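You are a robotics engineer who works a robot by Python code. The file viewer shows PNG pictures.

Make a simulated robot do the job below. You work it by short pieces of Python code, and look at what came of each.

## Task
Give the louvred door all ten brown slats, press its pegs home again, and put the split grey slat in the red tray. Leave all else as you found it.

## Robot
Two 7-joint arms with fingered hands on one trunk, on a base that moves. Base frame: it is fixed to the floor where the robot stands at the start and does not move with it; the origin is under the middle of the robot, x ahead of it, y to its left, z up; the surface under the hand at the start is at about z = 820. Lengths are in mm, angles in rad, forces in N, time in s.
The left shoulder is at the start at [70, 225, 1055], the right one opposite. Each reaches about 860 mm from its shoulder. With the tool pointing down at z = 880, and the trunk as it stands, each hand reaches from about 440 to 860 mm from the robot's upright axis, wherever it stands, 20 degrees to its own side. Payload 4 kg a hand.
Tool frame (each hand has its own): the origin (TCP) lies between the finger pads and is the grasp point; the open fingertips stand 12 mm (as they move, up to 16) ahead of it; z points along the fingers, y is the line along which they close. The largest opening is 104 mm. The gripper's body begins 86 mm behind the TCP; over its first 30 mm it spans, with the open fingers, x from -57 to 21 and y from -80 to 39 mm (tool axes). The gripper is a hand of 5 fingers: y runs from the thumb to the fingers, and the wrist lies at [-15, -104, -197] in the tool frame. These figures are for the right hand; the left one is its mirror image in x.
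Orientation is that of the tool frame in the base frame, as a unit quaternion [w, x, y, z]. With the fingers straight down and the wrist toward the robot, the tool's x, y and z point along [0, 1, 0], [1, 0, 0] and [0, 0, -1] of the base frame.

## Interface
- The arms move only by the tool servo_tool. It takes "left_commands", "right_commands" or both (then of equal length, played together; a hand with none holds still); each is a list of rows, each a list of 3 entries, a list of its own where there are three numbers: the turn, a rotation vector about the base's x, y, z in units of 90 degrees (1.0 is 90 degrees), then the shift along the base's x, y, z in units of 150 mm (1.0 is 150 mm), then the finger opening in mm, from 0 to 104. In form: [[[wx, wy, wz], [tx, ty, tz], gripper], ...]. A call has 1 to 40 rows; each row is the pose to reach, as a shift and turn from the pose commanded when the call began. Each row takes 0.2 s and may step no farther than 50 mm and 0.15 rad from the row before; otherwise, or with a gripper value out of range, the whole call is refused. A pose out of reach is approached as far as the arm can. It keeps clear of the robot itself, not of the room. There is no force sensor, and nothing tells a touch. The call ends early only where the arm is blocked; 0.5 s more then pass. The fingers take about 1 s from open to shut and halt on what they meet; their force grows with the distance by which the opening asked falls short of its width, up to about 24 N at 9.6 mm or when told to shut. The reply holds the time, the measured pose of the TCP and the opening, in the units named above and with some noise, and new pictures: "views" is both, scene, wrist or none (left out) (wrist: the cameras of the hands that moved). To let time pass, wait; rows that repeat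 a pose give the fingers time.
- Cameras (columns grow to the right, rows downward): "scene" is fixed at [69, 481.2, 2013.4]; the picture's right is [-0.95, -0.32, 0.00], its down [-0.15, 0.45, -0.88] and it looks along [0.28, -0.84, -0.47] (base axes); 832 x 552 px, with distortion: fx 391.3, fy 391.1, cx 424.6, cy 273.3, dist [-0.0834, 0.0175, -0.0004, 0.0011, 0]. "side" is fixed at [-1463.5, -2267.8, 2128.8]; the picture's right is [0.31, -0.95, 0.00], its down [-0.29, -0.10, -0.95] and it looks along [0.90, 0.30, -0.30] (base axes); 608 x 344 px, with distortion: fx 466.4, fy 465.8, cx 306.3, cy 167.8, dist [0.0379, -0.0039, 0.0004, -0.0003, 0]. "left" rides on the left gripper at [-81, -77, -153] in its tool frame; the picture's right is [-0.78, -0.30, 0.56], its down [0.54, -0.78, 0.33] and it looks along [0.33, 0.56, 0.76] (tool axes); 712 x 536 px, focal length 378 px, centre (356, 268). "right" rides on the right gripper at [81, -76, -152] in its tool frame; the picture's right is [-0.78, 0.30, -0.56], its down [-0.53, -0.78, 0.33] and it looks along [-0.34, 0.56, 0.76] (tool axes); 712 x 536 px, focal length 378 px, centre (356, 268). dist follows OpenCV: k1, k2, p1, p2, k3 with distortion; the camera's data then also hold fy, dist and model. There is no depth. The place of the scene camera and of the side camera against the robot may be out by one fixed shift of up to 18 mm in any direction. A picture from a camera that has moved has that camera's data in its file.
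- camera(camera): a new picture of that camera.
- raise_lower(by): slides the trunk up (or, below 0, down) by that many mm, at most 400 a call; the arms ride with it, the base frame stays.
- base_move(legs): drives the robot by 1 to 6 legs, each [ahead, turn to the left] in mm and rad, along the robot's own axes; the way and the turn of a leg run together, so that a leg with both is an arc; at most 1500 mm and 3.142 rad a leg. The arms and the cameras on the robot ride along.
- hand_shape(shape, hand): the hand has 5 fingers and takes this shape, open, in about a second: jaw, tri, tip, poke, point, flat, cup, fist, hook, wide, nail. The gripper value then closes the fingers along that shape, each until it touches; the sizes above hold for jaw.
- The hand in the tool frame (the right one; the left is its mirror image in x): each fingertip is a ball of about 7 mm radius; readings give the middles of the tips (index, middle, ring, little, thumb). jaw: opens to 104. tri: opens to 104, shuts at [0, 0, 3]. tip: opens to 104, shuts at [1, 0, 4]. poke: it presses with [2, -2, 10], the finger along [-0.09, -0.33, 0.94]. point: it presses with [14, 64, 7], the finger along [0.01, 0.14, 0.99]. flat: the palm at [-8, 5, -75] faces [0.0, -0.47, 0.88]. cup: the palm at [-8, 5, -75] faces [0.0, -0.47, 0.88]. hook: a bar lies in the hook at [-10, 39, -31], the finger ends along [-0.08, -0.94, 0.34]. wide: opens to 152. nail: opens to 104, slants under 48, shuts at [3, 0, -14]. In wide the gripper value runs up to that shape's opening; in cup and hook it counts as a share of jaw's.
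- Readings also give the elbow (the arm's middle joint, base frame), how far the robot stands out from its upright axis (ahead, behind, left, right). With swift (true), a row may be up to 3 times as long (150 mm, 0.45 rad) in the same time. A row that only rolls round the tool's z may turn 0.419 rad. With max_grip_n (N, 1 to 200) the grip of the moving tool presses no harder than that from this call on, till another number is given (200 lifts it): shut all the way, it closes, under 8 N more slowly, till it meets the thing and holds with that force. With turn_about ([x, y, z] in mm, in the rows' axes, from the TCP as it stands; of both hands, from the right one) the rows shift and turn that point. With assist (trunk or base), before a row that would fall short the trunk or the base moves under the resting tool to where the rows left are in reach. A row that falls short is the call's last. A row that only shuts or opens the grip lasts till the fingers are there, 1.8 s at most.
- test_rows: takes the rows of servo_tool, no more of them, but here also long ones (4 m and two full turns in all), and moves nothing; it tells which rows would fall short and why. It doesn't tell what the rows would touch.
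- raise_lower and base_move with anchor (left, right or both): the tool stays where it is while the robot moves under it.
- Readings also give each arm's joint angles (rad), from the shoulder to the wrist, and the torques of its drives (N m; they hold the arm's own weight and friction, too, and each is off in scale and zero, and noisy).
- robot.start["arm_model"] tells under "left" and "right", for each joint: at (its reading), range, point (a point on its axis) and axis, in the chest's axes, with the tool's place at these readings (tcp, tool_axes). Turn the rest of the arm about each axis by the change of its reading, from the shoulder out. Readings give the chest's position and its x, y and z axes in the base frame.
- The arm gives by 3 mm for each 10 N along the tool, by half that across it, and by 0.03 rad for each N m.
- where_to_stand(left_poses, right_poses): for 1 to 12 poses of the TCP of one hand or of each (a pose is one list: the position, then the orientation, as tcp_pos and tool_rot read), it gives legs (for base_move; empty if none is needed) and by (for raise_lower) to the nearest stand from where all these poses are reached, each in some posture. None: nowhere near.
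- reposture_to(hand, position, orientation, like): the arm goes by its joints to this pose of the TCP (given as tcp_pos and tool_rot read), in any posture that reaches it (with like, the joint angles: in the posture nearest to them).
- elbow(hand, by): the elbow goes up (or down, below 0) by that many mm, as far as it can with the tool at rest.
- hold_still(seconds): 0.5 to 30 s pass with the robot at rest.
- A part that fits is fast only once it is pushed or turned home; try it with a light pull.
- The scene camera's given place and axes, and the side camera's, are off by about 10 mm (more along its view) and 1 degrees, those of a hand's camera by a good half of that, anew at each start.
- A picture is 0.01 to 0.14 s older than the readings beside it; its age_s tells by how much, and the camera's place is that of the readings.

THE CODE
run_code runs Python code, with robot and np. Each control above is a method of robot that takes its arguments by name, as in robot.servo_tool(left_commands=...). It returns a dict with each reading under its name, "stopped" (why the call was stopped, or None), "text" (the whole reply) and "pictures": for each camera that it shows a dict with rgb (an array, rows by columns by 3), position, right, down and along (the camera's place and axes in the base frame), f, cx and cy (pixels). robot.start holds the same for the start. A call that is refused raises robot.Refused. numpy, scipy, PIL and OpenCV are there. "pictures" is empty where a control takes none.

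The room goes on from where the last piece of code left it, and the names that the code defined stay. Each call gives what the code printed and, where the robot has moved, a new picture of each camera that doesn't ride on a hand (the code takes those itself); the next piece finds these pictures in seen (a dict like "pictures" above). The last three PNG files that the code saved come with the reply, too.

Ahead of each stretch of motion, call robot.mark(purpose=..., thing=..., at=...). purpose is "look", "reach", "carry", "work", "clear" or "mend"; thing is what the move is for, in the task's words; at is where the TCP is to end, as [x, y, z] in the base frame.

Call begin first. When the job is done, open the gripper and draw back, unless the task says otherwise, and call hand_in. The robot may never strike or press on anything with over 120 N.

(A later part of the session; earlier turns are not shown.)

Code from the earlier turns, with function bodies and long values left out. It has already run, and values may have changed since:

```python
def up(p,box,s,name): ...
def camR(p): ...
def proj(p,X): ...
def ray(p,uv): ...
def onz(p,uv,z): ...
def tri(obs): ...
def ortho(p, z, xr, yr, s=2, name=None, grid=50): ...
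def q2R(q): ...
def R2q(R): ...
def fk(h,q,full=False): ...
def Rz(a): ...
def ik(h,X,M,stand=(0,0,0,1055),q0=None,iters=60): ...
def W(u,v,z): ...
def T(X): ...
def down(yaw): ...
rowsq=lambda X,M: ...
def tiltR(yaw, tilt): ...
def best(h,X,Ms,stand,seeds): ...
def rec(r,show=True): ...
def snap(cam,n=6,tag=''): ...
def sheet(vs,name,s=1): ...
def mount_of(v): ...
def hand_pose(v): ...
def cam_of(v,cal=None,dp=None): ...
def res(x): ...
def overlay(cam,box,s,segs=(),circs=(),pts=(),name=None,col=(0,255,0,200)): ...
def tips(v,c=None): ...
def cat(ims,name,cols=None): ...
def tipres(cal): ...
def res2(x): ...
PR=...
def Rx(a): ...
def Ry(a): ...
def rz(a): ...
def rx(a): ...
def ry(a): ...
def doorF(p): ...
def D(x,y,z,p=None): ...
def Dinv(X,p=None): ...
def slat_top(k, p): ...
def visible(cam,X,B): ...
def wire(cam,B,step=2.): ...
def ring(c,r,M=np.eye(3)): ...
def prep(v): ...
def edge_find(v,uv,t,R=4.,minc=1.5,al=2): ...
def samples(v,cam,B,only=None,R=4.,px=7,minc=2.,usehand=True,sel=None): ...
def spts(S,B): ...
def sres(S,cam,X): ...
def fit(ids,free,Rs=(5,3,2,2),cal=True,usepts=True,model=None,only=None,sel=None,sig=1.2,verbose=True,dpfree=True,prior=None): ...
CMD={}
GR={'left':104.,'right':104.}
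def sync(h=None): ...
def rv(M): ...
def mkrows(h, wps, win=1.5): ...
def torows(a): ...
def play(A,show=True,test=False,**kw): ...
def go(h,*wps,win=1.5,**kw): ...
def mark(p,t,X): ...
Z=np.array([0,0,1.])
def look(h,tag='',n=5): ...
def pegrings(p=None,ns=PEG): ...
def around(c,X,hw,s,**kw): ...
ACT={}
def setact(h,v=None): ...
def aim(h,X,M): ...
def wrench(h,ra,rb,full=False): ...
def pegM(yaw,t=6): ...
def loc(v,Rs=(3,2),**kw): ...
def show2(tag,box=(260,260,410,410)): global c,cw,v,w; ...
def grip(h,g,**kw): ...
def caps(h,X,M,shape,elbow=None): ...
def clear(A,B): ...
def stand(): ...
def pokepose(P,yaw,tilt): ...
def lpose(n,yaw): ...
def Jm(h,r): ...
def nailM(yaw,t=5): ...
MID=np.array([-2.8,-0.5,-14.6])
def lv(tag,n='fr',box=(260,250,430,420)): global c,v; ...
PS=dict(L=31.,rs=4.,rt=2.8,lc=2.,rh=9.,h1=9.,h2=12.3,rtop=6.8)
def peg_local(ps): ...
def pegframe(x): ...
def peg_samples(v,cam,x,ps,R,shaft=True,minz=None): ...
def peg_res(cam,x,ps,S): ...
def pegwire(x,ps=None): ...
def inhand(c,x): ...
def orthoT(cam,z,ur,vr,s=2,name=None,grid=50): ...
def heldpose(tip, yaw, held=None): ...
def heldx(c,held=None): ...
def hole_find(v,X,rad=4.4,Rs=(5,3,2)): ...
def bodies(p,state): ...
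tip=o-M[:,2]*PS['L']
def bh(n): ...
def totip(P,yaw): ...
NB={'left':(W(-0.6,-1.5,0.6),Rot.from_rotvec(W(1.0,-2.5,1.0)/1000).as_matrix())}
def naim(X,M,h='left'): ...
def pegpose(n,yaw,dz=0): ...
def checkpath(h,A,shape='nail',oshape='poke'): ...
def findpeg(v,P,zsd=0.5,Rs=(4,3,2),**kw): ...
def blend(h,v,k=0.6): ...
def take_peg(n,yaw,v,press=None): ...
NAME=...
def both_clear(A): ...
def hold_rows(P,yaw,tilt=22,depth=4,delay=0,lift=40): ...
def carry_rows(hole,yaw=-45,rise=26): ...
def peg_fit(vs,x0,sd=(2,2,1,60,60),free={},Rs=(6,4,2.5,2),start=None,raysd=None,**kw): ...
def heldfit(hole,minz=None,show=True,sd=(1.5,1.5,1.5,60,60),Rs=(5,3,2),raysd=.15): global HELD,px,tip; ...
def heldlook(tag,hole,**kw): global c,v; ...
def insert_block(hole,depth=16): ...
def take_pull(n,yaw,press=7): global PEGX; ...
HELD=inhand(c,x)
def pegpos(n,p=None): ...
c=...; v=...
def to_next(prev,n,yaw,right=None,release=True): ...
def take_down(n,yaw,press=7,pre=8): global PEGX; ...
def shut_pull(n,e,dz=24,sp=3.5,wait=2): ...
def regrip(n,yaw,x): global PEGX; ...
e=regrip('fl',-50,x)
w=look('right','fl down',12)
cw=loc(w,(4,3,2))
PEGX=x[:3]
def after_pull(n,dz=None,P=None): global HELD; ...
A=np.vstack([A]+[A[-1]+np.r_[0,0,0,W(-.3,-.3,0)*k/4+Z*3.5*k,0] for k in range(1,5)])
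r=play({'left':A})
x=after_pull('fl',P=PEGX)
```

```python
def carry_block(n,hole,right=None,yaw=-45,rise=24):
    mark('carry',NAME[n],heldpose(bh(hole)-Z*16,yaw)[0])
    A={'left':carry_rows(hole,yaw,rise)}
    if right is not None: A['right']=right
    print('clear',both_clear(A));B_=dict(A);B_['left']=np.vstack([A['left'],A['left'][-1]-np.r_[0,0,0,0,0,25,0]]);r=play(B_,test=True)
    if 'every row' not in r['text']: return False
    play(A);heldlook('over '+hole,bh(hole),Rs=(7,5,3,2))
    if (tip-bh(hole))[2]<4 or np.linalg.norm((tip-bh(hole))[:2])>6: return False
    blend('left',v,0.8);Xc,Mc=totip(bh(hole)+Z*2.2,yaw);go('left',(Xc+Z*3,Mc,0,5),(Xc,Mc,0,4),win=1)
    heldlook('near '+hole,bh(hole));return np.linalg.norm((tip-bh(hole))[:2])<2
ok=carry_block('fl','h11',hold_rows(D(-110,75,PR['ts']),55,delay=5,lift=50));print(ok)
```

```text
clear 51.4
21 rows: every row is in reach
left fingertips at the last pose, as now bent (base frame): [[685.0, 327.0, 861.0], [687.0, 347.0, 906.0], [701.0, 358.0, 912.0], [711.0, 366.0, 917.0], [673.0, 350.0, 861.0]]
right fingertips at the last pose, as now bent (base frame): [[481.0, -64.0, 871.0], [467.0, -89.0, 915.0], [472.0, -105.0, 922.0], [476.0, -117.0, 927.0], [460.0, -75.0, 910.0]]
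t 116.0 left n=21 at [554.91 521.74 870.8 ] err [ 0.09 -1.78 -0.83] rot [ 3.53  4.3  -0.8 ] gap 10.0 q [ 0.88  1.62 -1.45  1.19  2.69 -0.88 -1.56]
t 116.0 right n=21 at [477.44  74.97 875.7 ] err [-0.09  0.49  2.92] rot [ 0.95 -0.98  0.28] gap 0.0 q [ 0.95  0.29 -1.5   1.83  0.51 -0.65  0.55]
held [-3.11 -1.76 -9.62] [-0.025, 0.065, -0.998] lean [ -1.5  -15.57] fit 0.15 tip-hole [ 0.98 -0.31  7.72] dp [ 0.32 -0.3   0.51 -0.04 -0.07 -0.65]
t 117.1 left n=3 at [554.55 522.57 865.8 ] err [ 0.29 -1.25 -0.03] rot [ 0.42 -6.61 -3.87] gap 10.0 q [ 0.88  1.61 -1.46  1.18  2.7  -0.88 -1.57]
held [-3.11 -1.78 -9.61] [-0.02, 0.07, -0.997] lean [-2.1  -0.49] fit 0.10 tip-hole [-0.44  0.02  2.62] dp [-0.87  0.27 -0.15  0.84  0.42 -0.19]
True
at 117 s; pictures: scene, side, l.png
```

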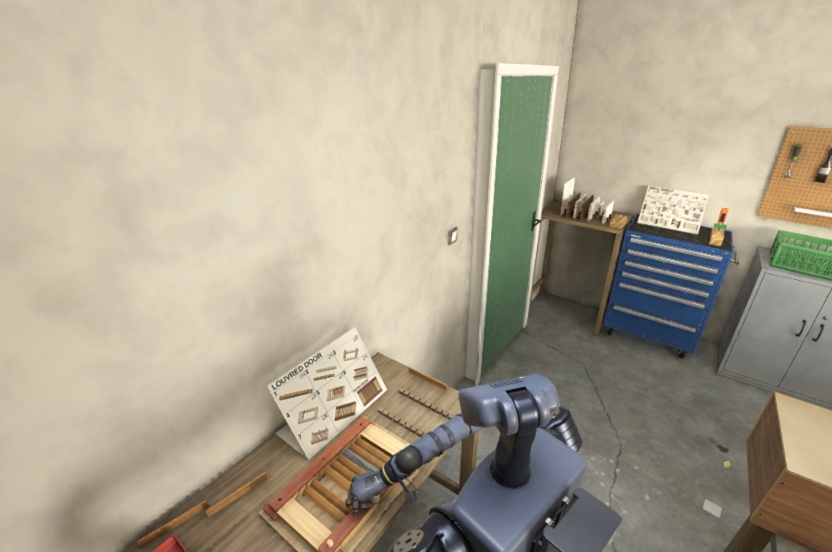

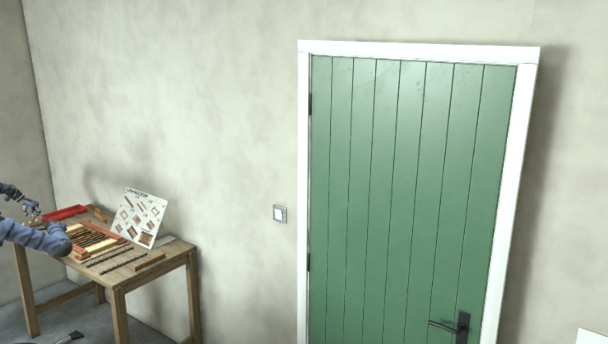

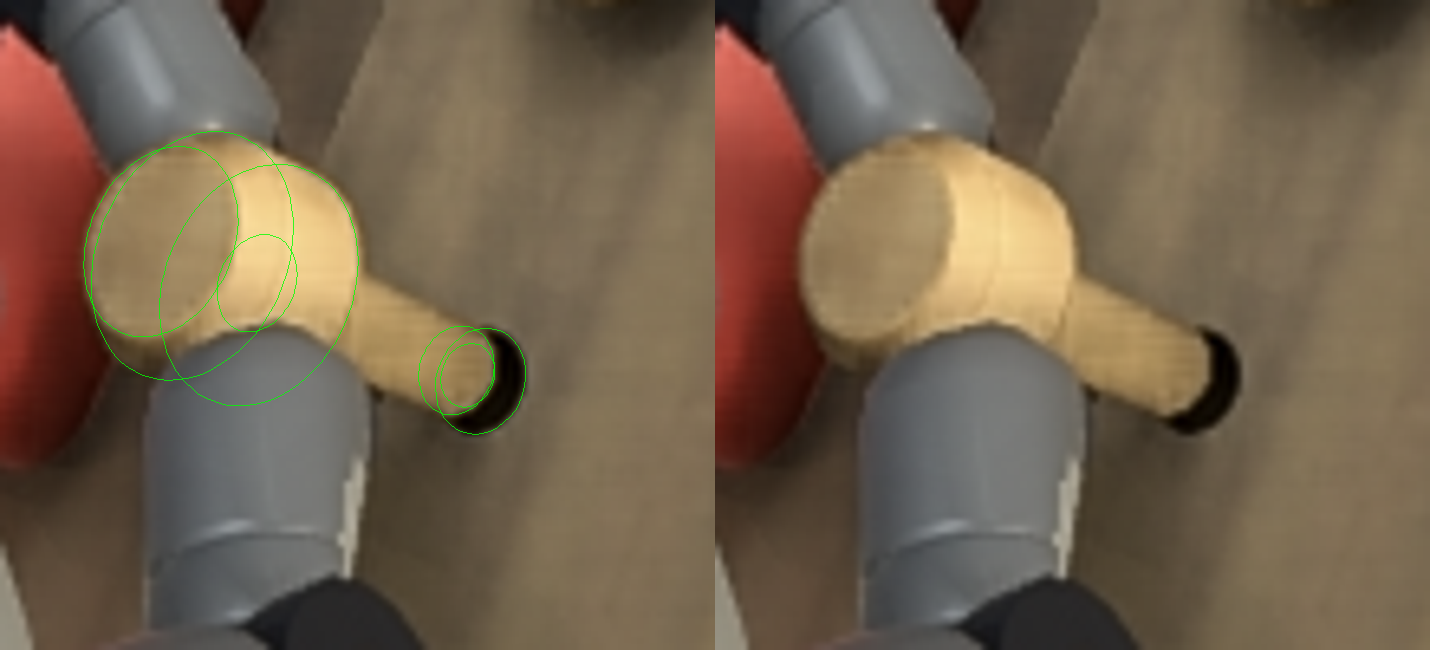

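```python
ok=insert_block('h11');print(ok)
if ok:
    to_next('fl','nl',-62)
    e=take_down('nl',-62)
    w=look('right','nl down',12);cw=loc(w,(4,3,2));cat([around(cw,PEGX+Z*5,45,7.5,segs=pegwire(np.r_[PEGX,0,0])),around(cw,PEGX+Z*5,45,7.5)],'r.png')
```

```text
t 118.4 left n=5 at [553.7  522.94 847.4 ] err [-1.02 -0.82  0.2 ] rot [ 1.51 -0.91  2.1 ] gap 10.0 q [ 0.85  1.58 -1.48  1.15  2.74 -0.86 -1.61]
held [-3.04 -1.92 -9.55] [0.004, 0.074, -0.997] lean [-6.92 25.71] fit 0.16 tip-hole [ -0.58  -0.79 -16.33] dp [-0.41 -0.89  0.18 -0.33 -0.7  -1.04]
True
clear 43.2
t 123.1 left n=14 at [481.02 183.66 882.7 ] err [-0.38 -0.04 -0.25] rot [0.83 0.01 1.47] gap 26.1 q [ 0.76  1.52 -1.22  2.18  1.48 -0.5  -0.3 ]

71 left over nl (595, 0.42) [-0.11 -0.28  0.19  0.88  1.89  0.88]
[481.13 183.56 882.79] peg in tool [-3.64 -2.08 15.94] tips over peg base [array([ 10.7 , -16.19,  31.07]), array([-8.91, 19.83, 29.4 ])]
peg at [-0.3   0.09  0.44] lean [-5.59  6.87] fit 0.26
t 124.3 left n=5 at [480.81 181.61 860.5 ] err [-0.04 -1.47  7.1 ] rot [ 7.94 -5.33  1.26] gap 25.1 q [ 0.72  1.48 -1.24  2.15  1.38 -0.47 -0.26]
t 124.3 right n=5 at [475.34  75.68 873.9 ] err [-2.19  1.21  8.12] rot [ 5.84 -7.71 -0.25] gap 0.0 q [ 0.95  0.29 -1.51  1.83  0.49 -0.64  0.56]

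72 left down nl (578, 0.34) [-0.66 -0.18 -0.    0.27  1.5   1.6 ]
[479.96 181.12 860.27] peg in tool [-1.5  -1.84 -6.65] tips over peg base [array([  8.94, -19.4 ,   9.07]), array([-9.71, 16.12,  9.06])]
peg at [-0.51  0.23  0.65] lean [-3.85 -1.3 ] fit 0.17
head off the pinch [ 0.81 -1.22 -2.46]

73 right nl down (573, 0.29) [ 0.04 -0.53  0.57 -0.88  0.29  1.25]
at 124 s; pictures: scene, side, l.png, r.png
```

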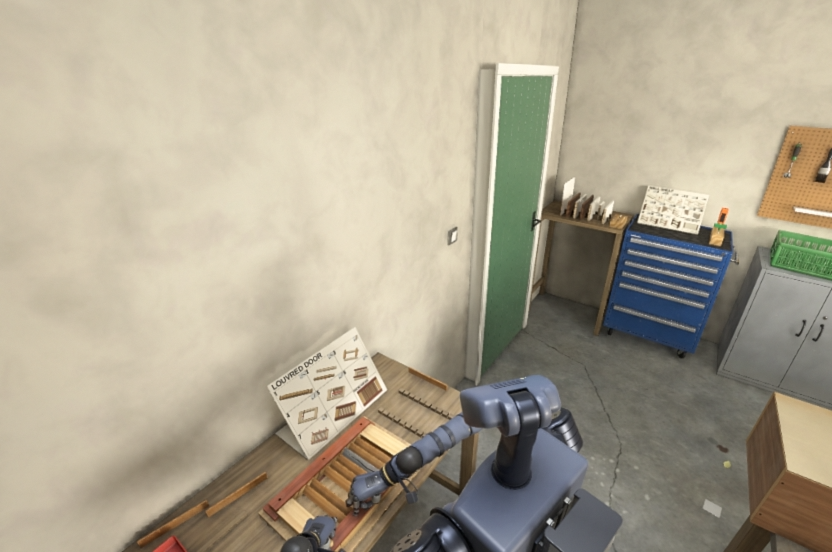

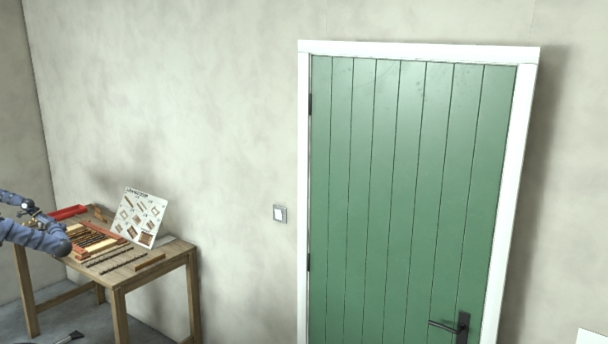

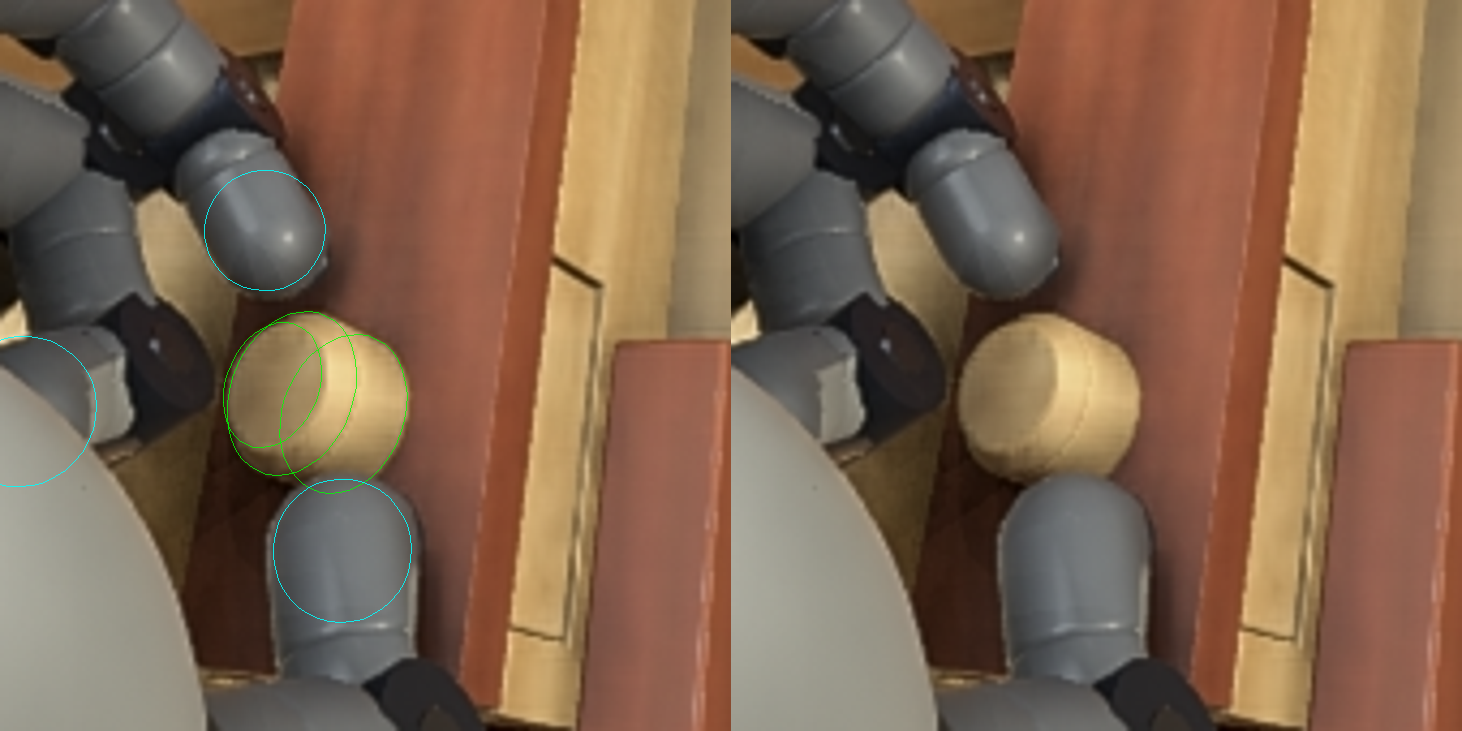

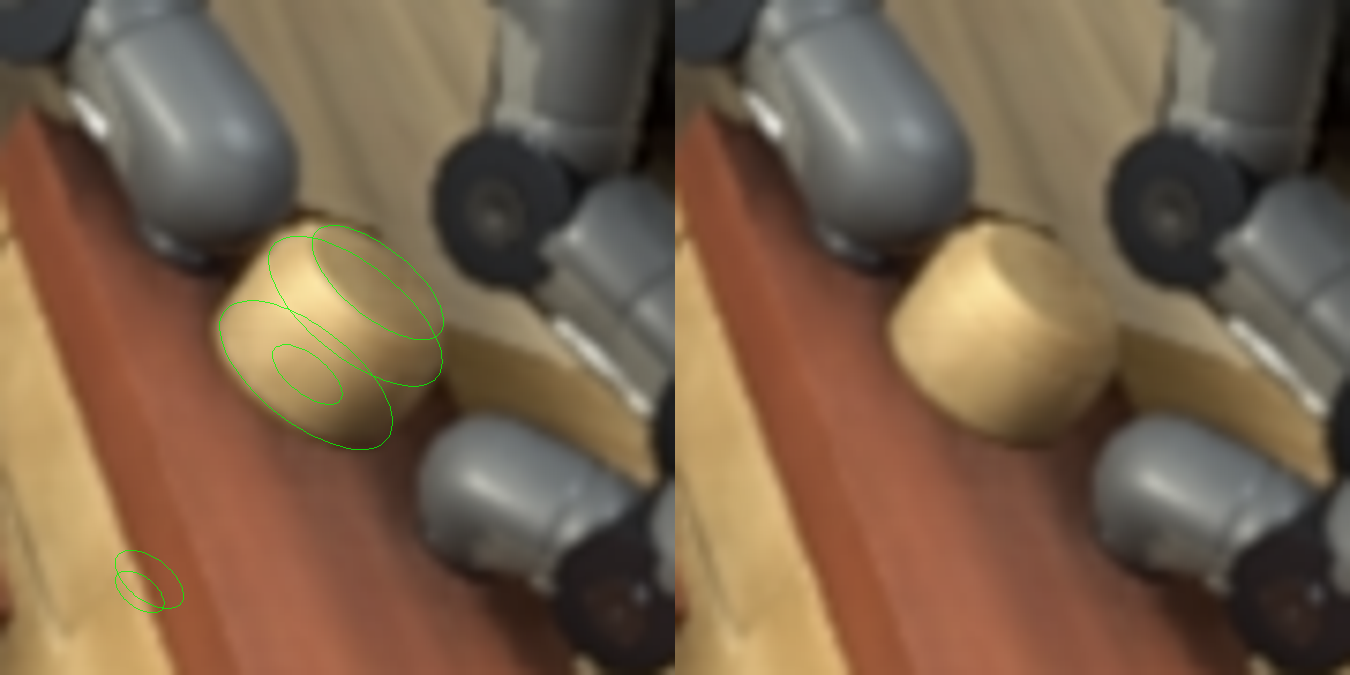

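```python
import inspect
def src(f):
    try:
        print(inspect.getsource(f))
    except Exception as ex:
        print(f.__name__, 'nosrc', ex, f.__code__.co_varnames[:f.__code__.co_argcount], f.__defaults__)
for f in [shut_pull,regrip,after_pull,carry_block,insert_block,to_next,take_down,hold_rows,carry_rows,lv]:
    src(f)
print(e,PEGX)
```

```text
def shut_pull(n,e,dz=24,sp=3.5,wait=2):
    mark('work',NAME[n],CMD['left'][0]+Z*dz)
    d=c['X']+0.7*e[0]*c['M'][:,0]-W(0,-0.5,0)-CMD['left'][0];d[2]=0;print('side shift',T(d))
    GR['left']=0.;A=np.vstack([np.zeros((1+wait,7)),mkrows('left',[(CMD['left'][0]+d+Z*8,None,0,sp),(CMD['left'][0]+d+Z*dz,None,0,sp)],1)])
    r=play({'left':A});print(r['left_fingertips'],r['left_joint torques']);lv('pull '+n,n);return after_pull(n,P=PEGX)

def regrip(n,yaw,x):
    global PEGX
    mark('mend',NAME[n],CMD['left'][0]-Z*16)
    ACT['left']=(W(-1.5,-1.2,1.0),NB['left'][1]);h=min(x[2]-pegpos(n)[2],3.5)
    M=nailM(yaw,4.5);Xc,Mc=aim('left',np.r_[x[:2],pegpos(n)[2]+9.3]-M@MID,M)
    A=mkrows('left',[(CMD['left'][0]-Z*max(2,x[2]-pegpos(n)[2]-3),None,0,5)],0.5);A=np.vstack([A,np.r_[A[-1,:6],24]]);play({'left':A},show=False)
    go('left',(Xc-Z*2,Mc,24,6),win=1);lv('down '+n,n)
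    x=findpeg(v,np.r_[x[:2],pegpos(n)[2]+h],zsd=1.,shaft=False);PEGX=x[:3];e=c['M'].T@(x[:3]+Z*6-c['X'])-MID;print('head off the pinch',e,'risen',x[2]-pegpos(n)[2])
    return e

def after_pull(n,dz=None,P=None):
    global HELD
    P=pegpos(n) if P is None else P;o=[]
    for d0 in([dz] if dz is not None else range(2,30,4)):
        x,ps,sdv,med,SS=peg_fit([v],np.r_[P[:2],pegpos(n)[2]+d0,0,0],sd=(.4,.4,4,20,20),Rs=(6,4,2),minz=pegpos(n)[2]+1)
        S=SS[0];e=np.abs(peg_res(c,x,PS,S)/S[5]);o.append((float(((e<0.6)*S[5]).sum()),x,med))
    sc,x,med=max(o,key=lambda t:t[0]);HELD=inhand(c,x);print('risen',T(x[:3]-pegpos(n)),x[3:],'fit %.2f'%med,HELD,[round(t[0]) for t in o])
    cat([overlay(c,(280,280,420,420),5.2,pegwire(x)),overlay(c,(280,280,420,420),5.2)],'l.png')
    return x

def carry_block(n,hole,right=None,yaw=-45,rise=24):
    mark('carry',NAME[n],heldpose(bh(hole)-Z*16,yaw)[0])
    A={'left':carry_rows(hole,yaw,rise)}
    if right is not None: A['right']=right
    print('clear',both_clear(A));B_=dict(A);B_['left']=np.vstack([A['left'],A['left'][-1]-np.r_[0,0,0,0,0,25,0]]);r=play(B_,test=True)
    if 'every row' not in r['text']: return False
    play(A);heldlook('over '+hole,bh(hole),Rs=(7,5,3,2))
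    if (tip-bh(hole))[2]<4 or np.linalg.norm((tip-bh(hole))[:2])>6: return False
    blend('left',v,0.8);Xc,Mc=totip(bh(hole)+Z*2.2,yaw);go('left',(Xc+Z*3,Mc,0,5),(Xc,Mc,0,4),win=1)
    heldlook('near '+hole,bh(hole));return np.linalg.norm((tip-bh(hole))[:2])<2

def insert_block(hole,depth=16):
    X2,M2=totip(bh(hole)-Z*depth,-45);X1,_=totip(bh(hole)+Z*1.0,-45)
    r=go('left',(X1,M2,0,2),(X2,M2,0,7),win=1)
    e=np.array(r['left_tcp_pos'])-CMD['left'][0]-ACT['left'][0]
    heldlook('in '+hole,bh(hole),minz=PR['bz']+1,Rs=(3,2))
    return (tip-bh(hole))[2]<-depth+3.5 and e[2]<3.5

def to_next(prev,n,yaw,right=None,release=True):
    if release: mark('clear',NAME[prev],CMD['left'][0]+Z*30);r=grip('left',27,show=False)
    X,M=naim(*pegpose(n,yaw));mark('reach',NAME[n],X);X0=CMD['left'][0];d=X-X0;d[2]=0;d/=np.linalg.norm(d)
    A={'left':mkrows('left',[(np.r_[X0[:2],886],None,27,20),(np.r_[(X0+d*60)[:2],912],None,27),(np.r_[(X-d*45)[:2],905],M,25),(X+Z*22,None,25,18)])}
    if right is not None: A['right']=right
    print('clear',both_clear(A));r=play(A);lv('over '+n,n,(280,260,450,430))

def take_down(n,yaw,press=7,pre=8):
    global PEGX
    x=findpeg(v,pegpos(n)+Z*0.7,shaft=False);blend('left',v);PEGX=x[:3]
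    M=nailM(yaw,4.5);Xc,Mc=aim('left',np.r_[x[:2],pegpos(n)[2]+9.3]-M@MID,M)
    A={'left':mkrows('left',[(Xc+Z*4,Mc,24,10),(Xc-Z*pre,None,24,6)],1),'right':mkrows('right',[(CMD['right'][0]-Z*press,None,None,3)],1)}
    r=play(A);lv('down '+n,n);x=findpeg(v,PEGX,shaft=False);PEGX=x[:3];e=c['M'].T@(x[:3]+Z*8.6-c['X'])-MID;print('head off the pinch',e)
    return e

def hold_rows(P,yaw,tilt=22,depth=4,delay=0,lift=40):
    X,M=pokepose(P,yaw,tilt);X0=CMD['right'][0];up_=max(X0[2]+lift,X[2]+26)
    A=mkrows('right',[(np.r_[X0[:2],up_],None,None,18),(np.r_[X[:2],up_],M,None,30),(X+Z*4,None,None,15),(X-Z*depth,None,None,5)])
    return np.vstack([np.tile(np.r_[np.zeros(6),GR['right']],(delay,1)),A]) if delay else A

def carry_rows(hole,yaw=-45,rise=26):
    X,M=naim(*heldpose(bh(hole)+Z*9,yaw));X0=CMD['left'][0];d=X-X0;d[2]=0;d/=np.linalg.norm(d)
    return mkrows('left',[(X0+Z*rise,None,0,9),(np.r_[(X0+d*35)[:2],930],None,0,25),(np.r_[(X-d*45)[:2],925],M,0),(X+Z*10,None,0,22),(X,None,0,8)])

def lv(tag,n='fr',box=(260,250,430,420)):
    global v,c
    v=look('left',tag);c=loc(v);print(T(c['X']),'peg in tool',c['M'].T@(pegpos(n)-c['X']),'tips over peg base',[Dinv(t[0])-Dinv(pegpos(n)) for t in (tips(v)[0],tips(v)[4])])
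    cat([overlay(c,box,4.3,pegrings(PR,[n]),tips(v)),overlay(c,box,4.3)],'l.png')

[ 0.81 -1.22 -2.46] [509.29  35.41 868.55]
at 124 s; pictures: none, as the robot has not moved
```

```python
x=shut_pull('nl',e)
```

```text
side shift [-0.39 -1.2   0.  ]
t 127.0 left n=11 at [481.12 181.29 874.  ] err [ 0.66 -0.59 -3.4 ] rot [ 5.3  -4.17  3.16] gap 5.9 q [ 0.74  1.5  -1.22  2.18  1.42 -0.5  -0.26]
[[-3.1, 11.1, -11.1], [9.0, -4.1, -56.9], [24.4, -5.9, -64.2], [36.1, -6.6, -69.6], [-2.3, -16.0, -13.6]] [8.22, 12.91, 8.22, 3.04, 0.53, 1.12, 0.04]

74 left pull nl (584, 0.48) [-0.83 -0.6   0.17  0.59  2.08  0.65]
[480.2  181.02 874.48] peg in tool [-1.73 -3.12  7.51] tips over peg base [array([  4.74, -11.92,  19.64]), array([-7.36, 12.47, 20.05])]
risen [-0.87  0.26  5.99] [8.74 9.26] fit 0.13 (array([-2.36, -3.3 ,  1.49]), array([ 0.01,  0.09, -1.  ])) [66, 66, 66, 20, 17, 21, 15]
at 127 s; pictures: scene, side, l.png
```

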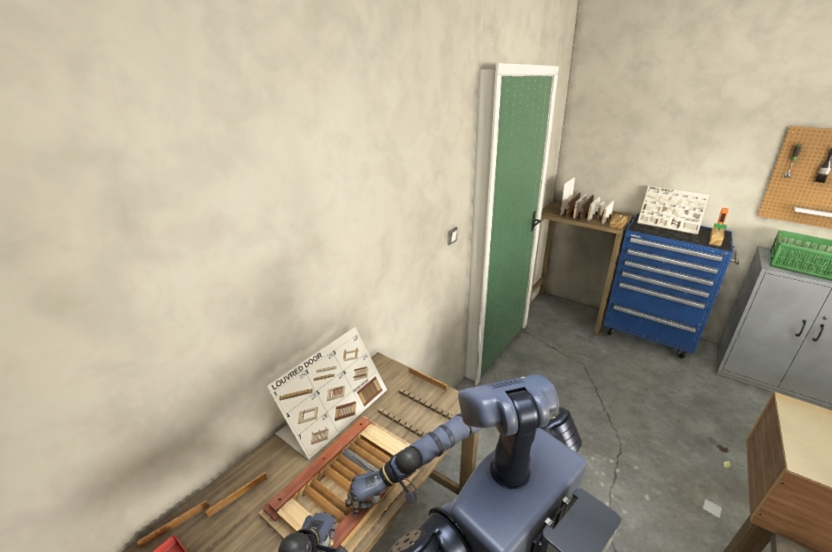

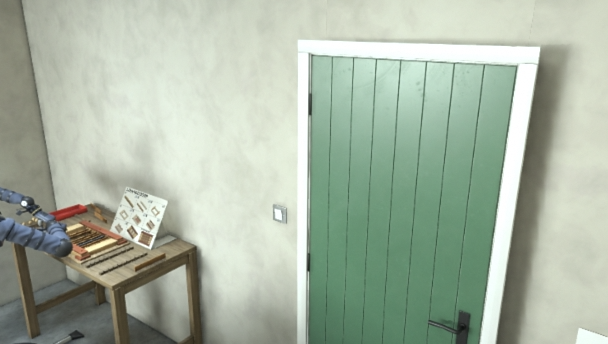

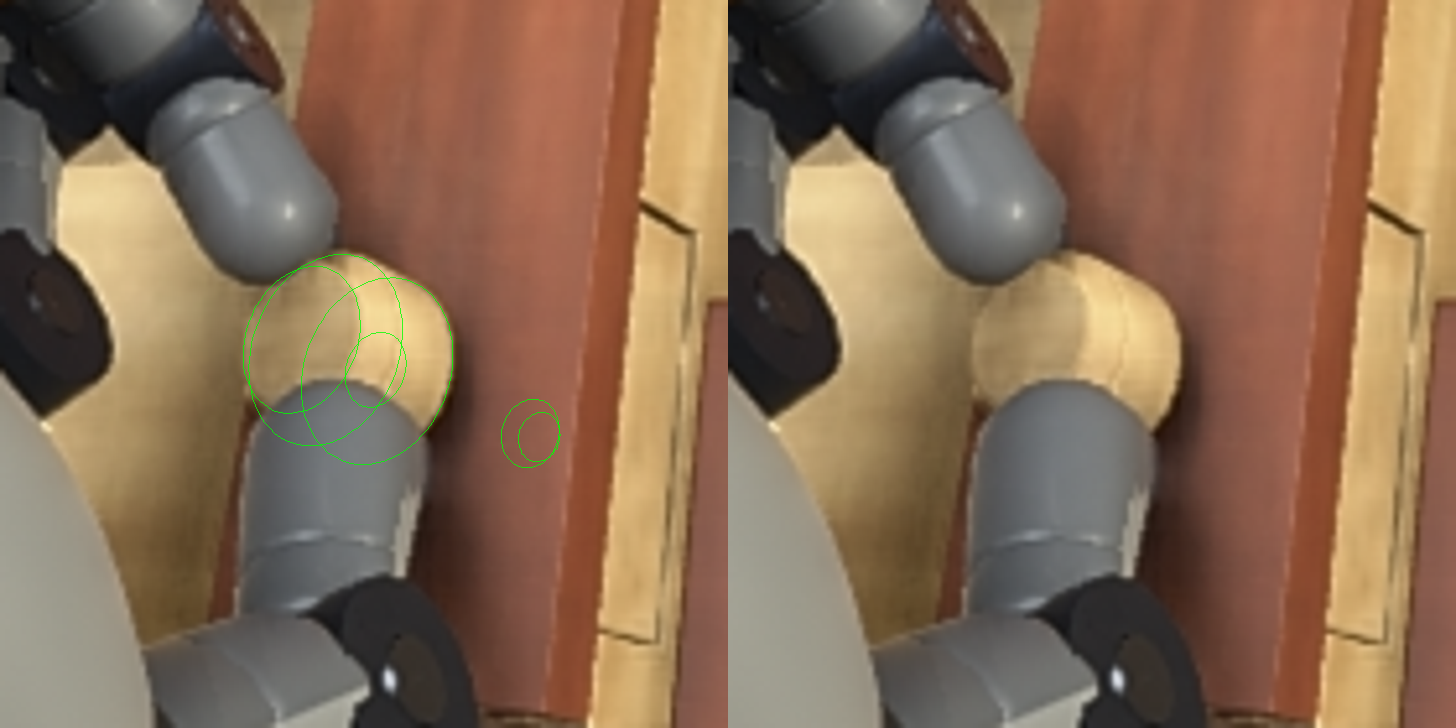

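```python
def regrip2(n,yaw,x,above=5.0):
    global PEGX
    mark('mend',NAME[n],CMD['left'][0]-Z*10)
    ACT['left']=(W(-1.5,-1.2,1.0),NB['left'][1]);h=min(x[2]-pegpos(n)[2],6.0)
    M=nailM(yaw,4.5);Xc,Mc=aim('left',np.r_[x[:2],pegpos(n)[2]+max(h+above,9.3)]-M@MID,M)
    print('move',T(Xc-CMD['left'][0]))
    A=mkrows('left',[(CMD['left'][0]-Z*3,None,0,5)],0.5);A=np.vstack([A,np.r_[A[-1,:6],24]]);play({'left':A},show=False)
    go('left',(Xc,Mc,24,6),win=1);lv('down '+n,n)
    x=findpeg(v,np.r_[x[:2],pegpos(n)[2]+h],zsd=1.5,shaft=False);PEGX=x[:3];e=c['M'].T@(x[:3]+Z*above-c['X'])-MID;print('head off the pinch',e,'risen',x[2]-pegpos(n)[2])
    return e
e=regrip2('nl',-62,x)
```

```text
move [  0.91   1.89 -15.17]
t 130.0 left n=4 at [481.82 184.12 863.5 ] err [0.45 0.34 1.28] rot [ 7.33 -6.86  1.65] gap 24.4 q [ 0.72  1.49 -1.23  2.15  1.41 -0.48 -0.28]

75 left down nl (576, 0.42) [-0.89 -0.63  0.58  0.56  2.03  0.32]
[480.78 183.9  864.16] peg in tool [-3.57 -0.07 -2.62] tips over peg base [array([ 10.24, -16.8 ,  13.1 ]), array([-8.23, 18.48, 10.61])]
peg at [-0.36  0.23  1.2 ] lean [0.46 1.92] fit 0.19
head off the pinch [-1.59  0.32 -0.24] risen 7.182009984519368
at 130 s; pictures: scene, side, l.png
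```

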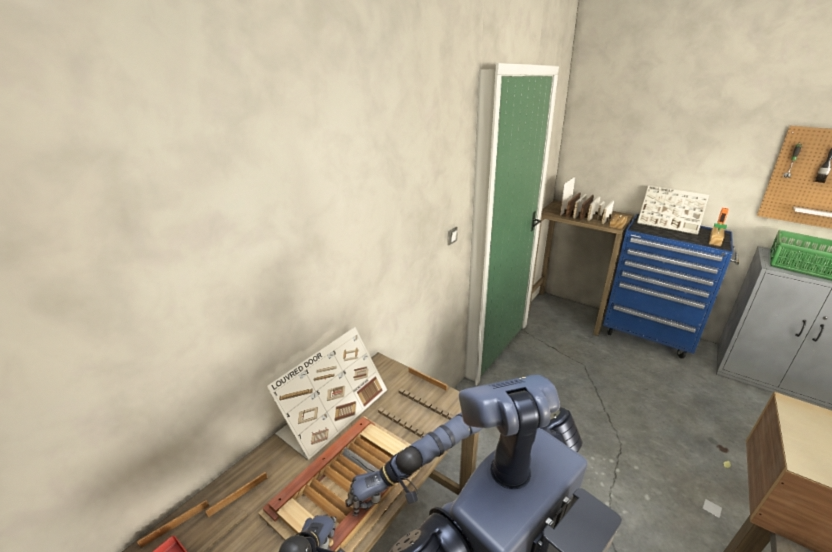

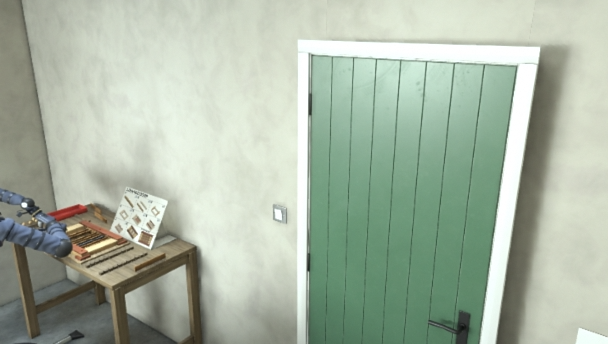

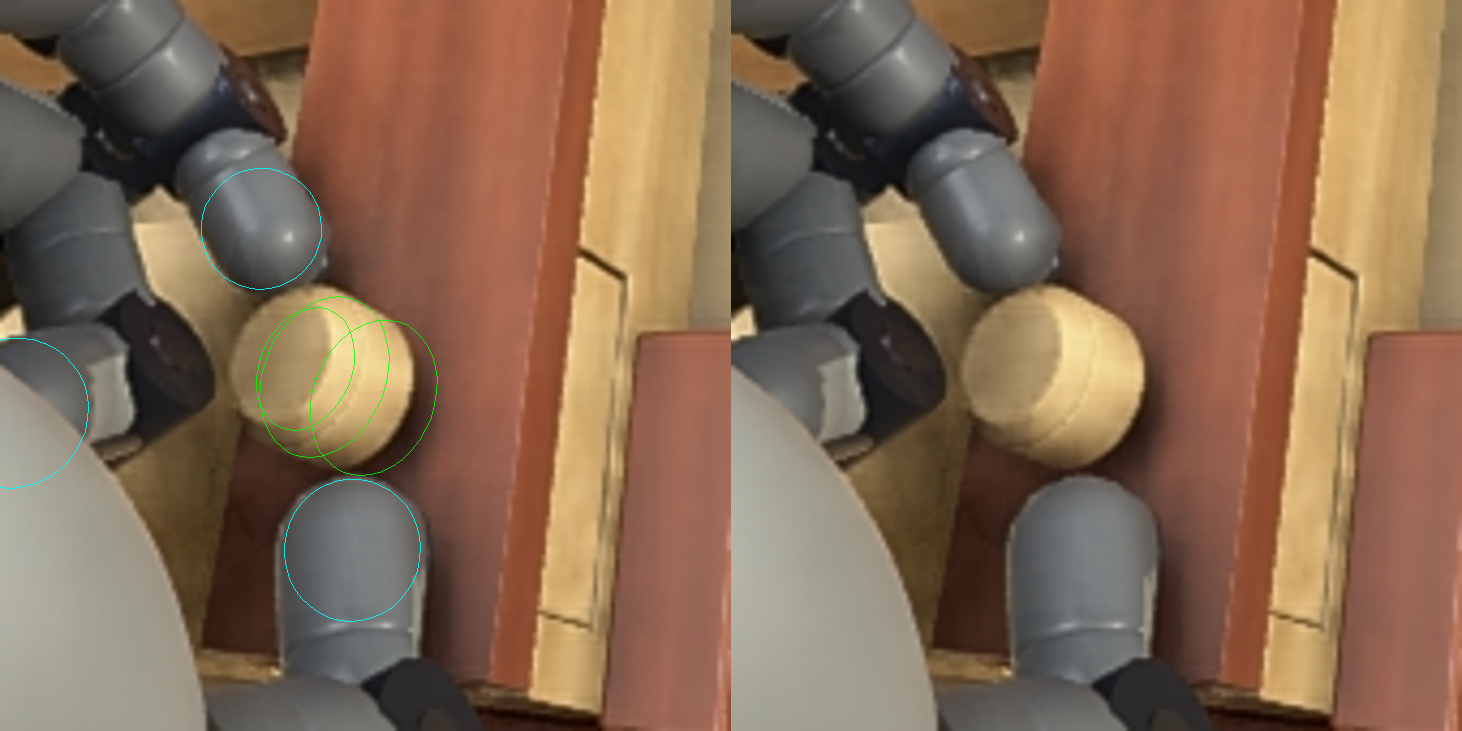

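```python
def shut_lift(n,e,dz=14,up0=0.5):
    mark('work',NAME[n],CMD['left'][0]+Z*dz)
    d=0.8*e[0]*c['M'][:,0];d[2]=up0
    A0=mkrows('left',[(CMD['left'][0]+d,None,24,3)],0.5)
    B=mkrows('left',[(CMD['left'][0]+d+Z*dz,None,0,5)],1)
    s=np.r_[A0[-1,:6],0]
    Bs=np.array([np.r_[s[:6]+(B[-1,:6]-s[:6])*k,0] for k in (1/3,2/3,1)])
    GR['left']=0.
    r=play({'left':np.vstack([A0[-1:],s,s,Bs])});print(r['left_fingertips']);lv('pull '+n,n);return after_pull(n,P=PEGX)
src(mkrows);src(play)
```

```text
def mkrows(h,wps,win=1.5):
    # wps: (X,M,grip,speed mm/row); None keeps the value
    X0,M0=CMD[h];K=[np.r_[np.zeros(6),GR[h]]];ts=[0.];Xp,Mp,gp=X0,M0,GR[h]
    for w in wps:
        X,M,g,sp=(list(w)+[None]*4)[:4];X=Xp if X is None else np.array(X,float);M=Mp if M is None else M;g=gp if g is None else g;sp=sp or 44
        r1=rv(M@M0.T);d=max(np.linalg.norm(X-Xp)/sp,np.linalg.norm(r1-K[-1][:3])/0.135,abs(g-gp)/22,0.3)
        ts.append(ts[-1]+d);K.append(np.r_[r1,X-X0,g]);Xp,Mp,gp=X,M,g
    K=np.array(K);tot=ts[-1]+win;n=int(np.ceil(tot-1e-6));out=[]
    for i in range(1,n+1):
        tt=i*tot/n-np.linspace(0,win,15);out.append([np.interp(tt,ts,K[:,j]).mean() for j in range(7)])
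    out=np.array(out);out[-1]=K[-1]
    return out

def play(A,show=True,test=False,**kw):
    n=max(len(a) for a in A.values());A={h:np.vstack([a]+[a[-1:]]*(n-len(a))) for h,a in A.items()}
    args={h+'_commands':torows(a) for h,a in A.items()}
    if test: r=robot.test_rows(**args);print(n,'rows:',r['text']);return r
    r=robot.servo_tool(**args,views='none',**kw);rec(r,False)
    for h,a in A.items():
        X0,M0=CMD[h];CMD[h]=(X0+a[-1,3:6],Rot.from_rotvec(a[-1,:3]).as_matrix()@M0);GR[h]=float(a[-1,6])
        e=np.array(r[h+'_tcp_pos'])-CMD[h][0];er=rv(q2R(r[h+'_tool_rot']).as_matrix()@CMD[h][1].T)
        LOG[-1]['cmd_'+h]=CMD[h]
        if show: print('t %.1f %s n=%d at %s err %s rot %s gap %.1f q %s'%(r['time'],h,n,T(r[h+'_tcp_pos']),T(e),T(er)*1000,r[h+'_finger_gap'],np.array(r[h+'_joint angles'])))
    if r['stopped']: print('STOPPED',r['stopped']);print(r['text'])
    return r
at 130 s; pictures: none, as the robot has not moved
```

```python
x=shut_lift('nl',e)
```

```text
t 132.3 left n=6 at [479.3  182.09 876.5 ] err [-0.94 -1.08 -0.22] rot [ 0.56 -0.93  3.31] gap 10.0 q [ 0.74  1.5  -1.22  2.17  1.44 -0.5  -0.28]
[[-2.3, 12.2, -13.9], [7.5, -3.2, -58.3], [24.8, -5.8, -64.8], [37.3, -6.0, -70.6], [-2.6, -13.7, -15.4]]

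76 left pull nl (591, 0.33) [-0.77 -0.32 -0.17  0.12  0.83  0.22]
[479.37 181.65 876.05] peg in tool [-1.24 -2.31  9.15] tips over peg base [array([  5.11, -11.62,  24.12]), array([-7.4 , 11.11, 23.58])]
risen [-1.17  0.68 19.56] [-10.19   0.25] fit 0.13 (array([ -2.02,  -1.93, -10.44]), array([-0.  ,  0.07, -1.  ])) [18, 17, 10, 23, 90, 90, 26]
at 132 s; pictures: scene, side, l.png
```

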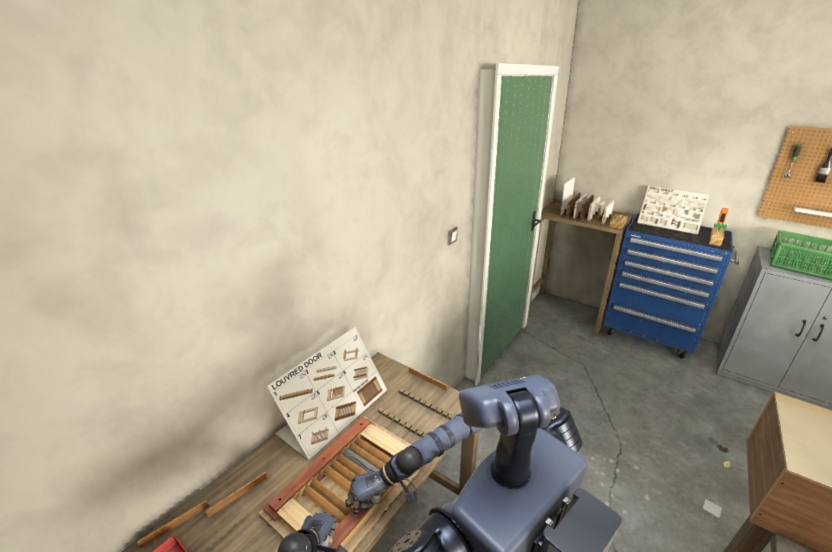

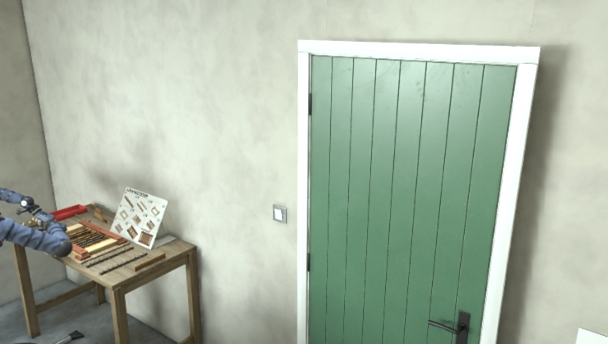

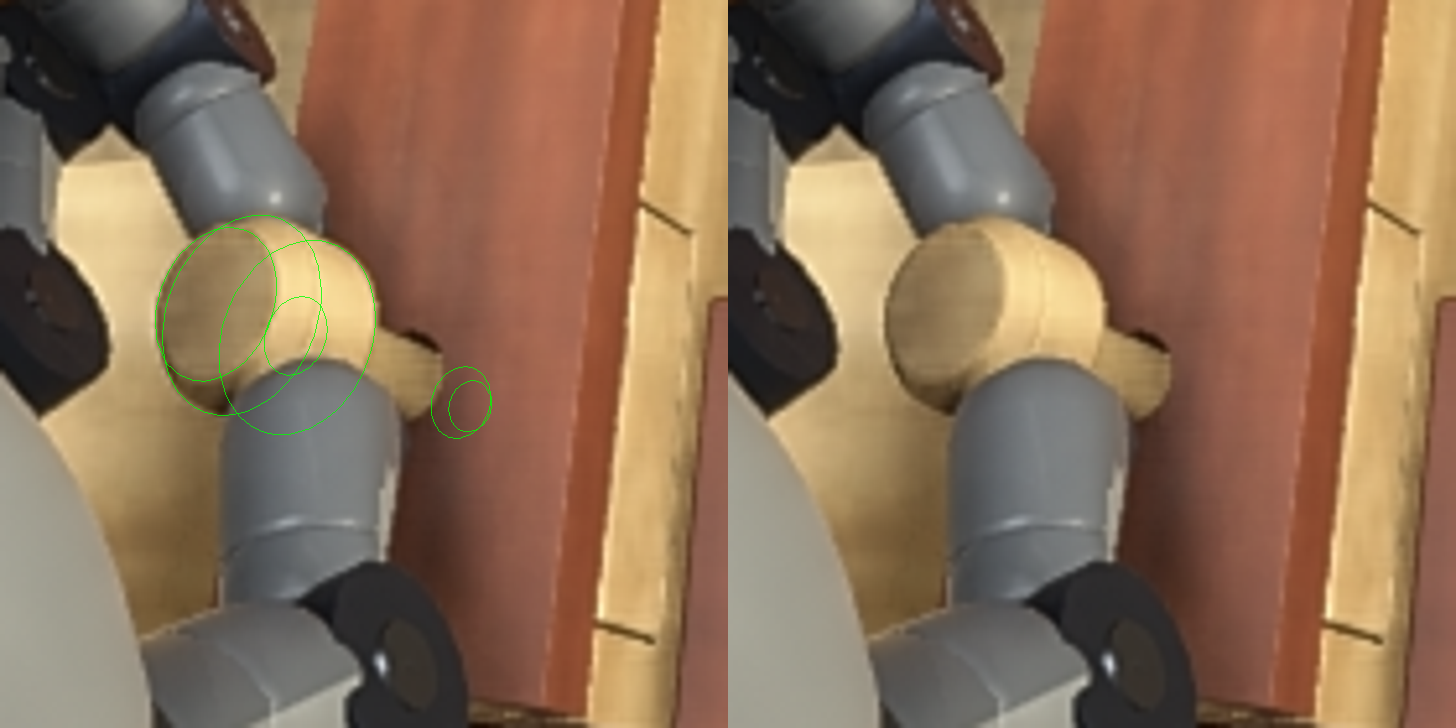

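```python
ok=carry_block('nl','h21',hold_rows(D(-110,-100,PR['ts']),60,delay=5,lift=50));print(ok)
```

```text
clear 42.3
20 rows: every row is in reach
left fingertips at the last pose, as now bent (base frame): [[646.0, 338.0, 860.0], [648.0, 359.0, 904.0], [661.0, 370.0, 911.0], [672.0, 376.0, 916.0], [634.0, 361.0, 860.0]]
right fingertips at the last pose, as now bent (base frame): [[430.0, -231.0, 871.0], [418.0, -257.0, 915.0], [424.0, -273.0, 922.0], [430.0, -284.0, 927.0], [410.0, -244.0, 910.0]]
t 136.5 left n=20 at [515.03 522.2  871.6 ] err [ 0.73 -0.81  0.64] rot [ 4.81 -3.19 -2.49] gap 10.0 q [ 1.06  1.74 -1.67  1.35  2.69 -0.81 -1.59]
t 136.5 right n=20 at [ 477.42 -100.4   875.9 ] err [-0.38  0.06  3.12] rot [ 3.57 -4.35  0.23] gap 0.0 q [ 1.33  0.74 -1.88  1.91  1.27 -0.16 -0.05]
held [ -1.64  -1.88 -10.62] [-0.016, 0.057, -0.998] lean [  0.73 -19.96] fit 0.19 tip-hole [ 1.9  -0.39  8.9 ] dp [-0.61 -1.23 -0.08  0.4   0.33 -0.76]
t 137.4 left n=3 at [514.39 521.9  863.9 ] err [ 1.42 -1.47 -0.26] rot [-2.66 -4.03  3.56] gap 10.0 q [ 1.05  1.72 -1.68  1.32  2.71 -0.83 -1.6 ]
held [ -1.63  -1.87 -10.59] [-0.013, 0.06, -0.998] lean [-6.33  5.53] fit 0.17 tip-hole [0.49 0.03 1.94] dp [-0.22 -0.53  0.5   0.08  0.25 -1.23]
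True
at 137 s; pictures: scene, side, l.png
```

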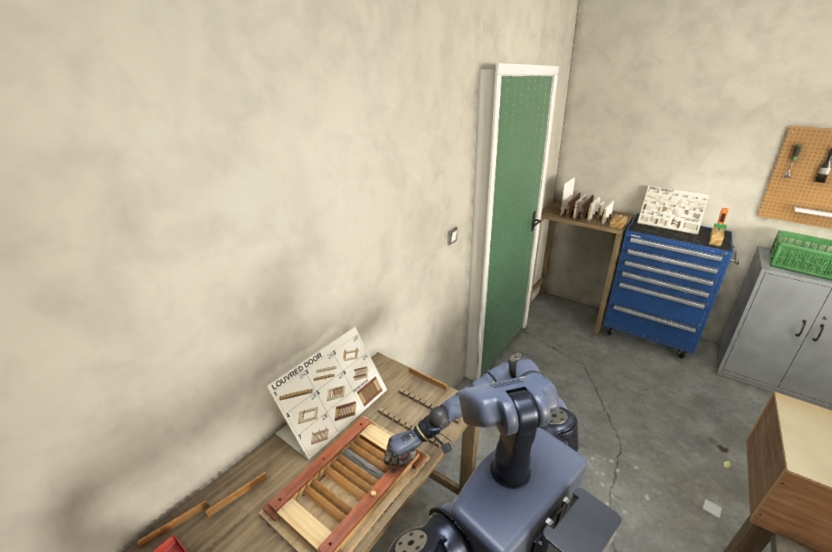

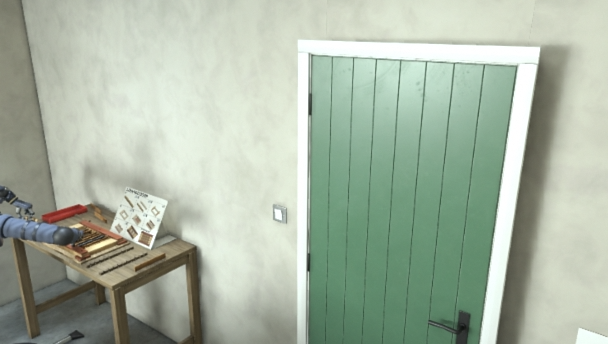

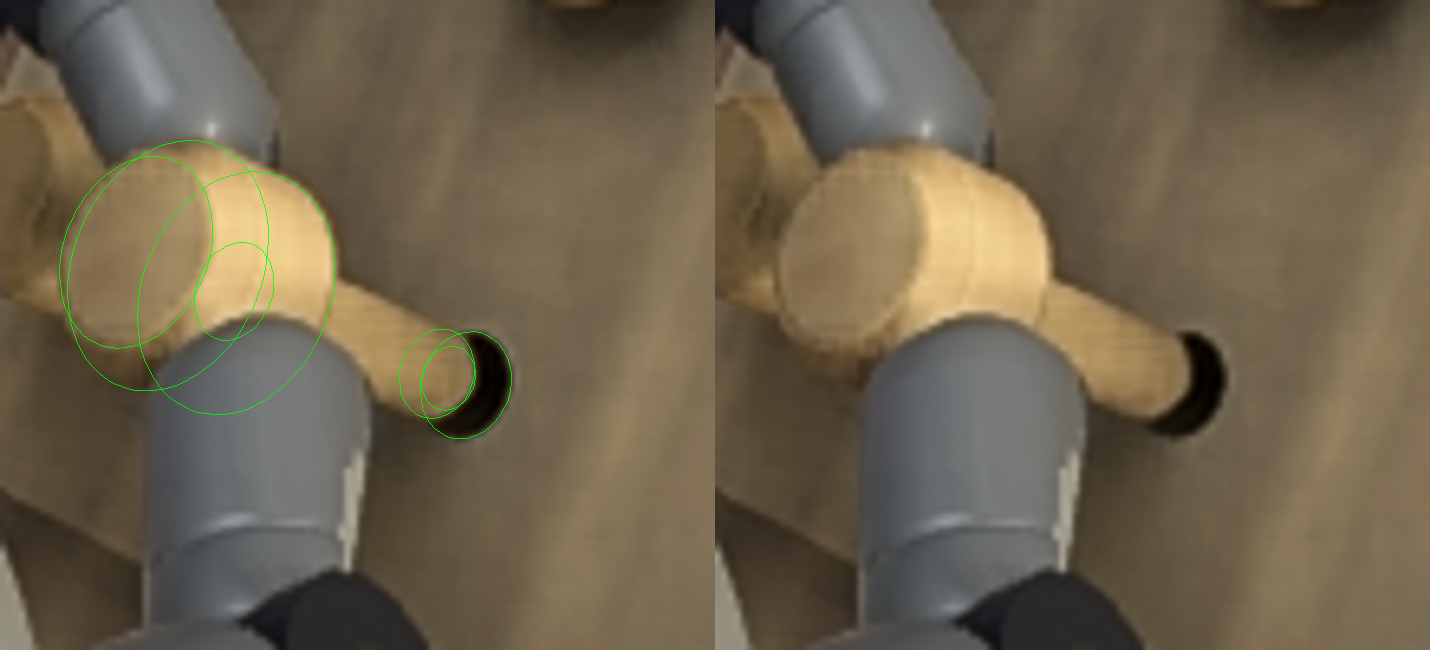

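```python
ok=insert_block('h21');print(ok)
if ok:
    to_next('nl','nm',-60)
    e=take_down('nm',-60)
```

```text
t 138.7 left n=4 at [512.14 521.73 845.3 ] err [-0.27 -1.45 -0.93] rot [ 0.65 -3.33  6.94] gap 10.0 q [ 1.04  1.7  -1.72  1.31  2.76 -0.79 -1.66]
held [ -1.55  -1.71 -10.72] [-0.013, 0.055, -0.998] lean [-0.16 -2.21] fit 0.12 tip-hole [ -1.22  -0.58 -16.22] dp [-0.49 -0.43 -0.08  0.87  0.25 -1.61]
True
clear 39.2
t 144.1 left n=18 at [480.27   2.11 883.3 ] err [-0.8  -1.2   0.35] rot [-1.87  0.66  4.75] gap 26.3 q [ 0.86  0.94 -1.23  2.2   0.8  -0.92  0.46]

80 left over nm (762, 0.47) [ 0.11 -0.44 -0.26  0.1   2.92  1.6 ]
[480.77   1.25 883.01] peg in tool [-2.65 -3.82 16.  ] tips over peg base [array([ 10.11, -17.55,  31.77]), array([-9.69, 17.1 , 30.12])]
peg at [0.2  0.26 0.05] lean [-4.8  -9.51] fit 0.27
t 145.6 left n=5 at [480.63   4.   859.4 ] err [-0.39 -0.02  6.13] rot [ 3.83 -8.87  0.5 ] gap 25.3 q [ 0.82  0.92 -1.25  2.15  0.75 -0.89  0.44]
t 145.6 right n=5 at [478.   -98.55 874.  ] err [0.2  1.91 8.22] rot [ 10.84 -16.65  -4.62] gap 0.0 q [ 1.32  0.74 -1.88  1.9   1.26 -0.15 -0.05]

81 left down nm (726, 0.48) [-0.1  -0.38  0.07 -0.11  2.9   1.72]
[480.85   2.45 859.99] peg in tool [-3.41 -0.86 -6.88] tips over peg base [array([  9.93, -16.61,   8.57]), array([-7.65, 17.25,  8.69])]
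peg at [-0.63  0.23  0.66] lean [-4.04 -1.18] fit 0.20
head off the pinch [-0.67 -0.22 -2.3 ]
at 146 s; pictures: scene, side, l.png
```

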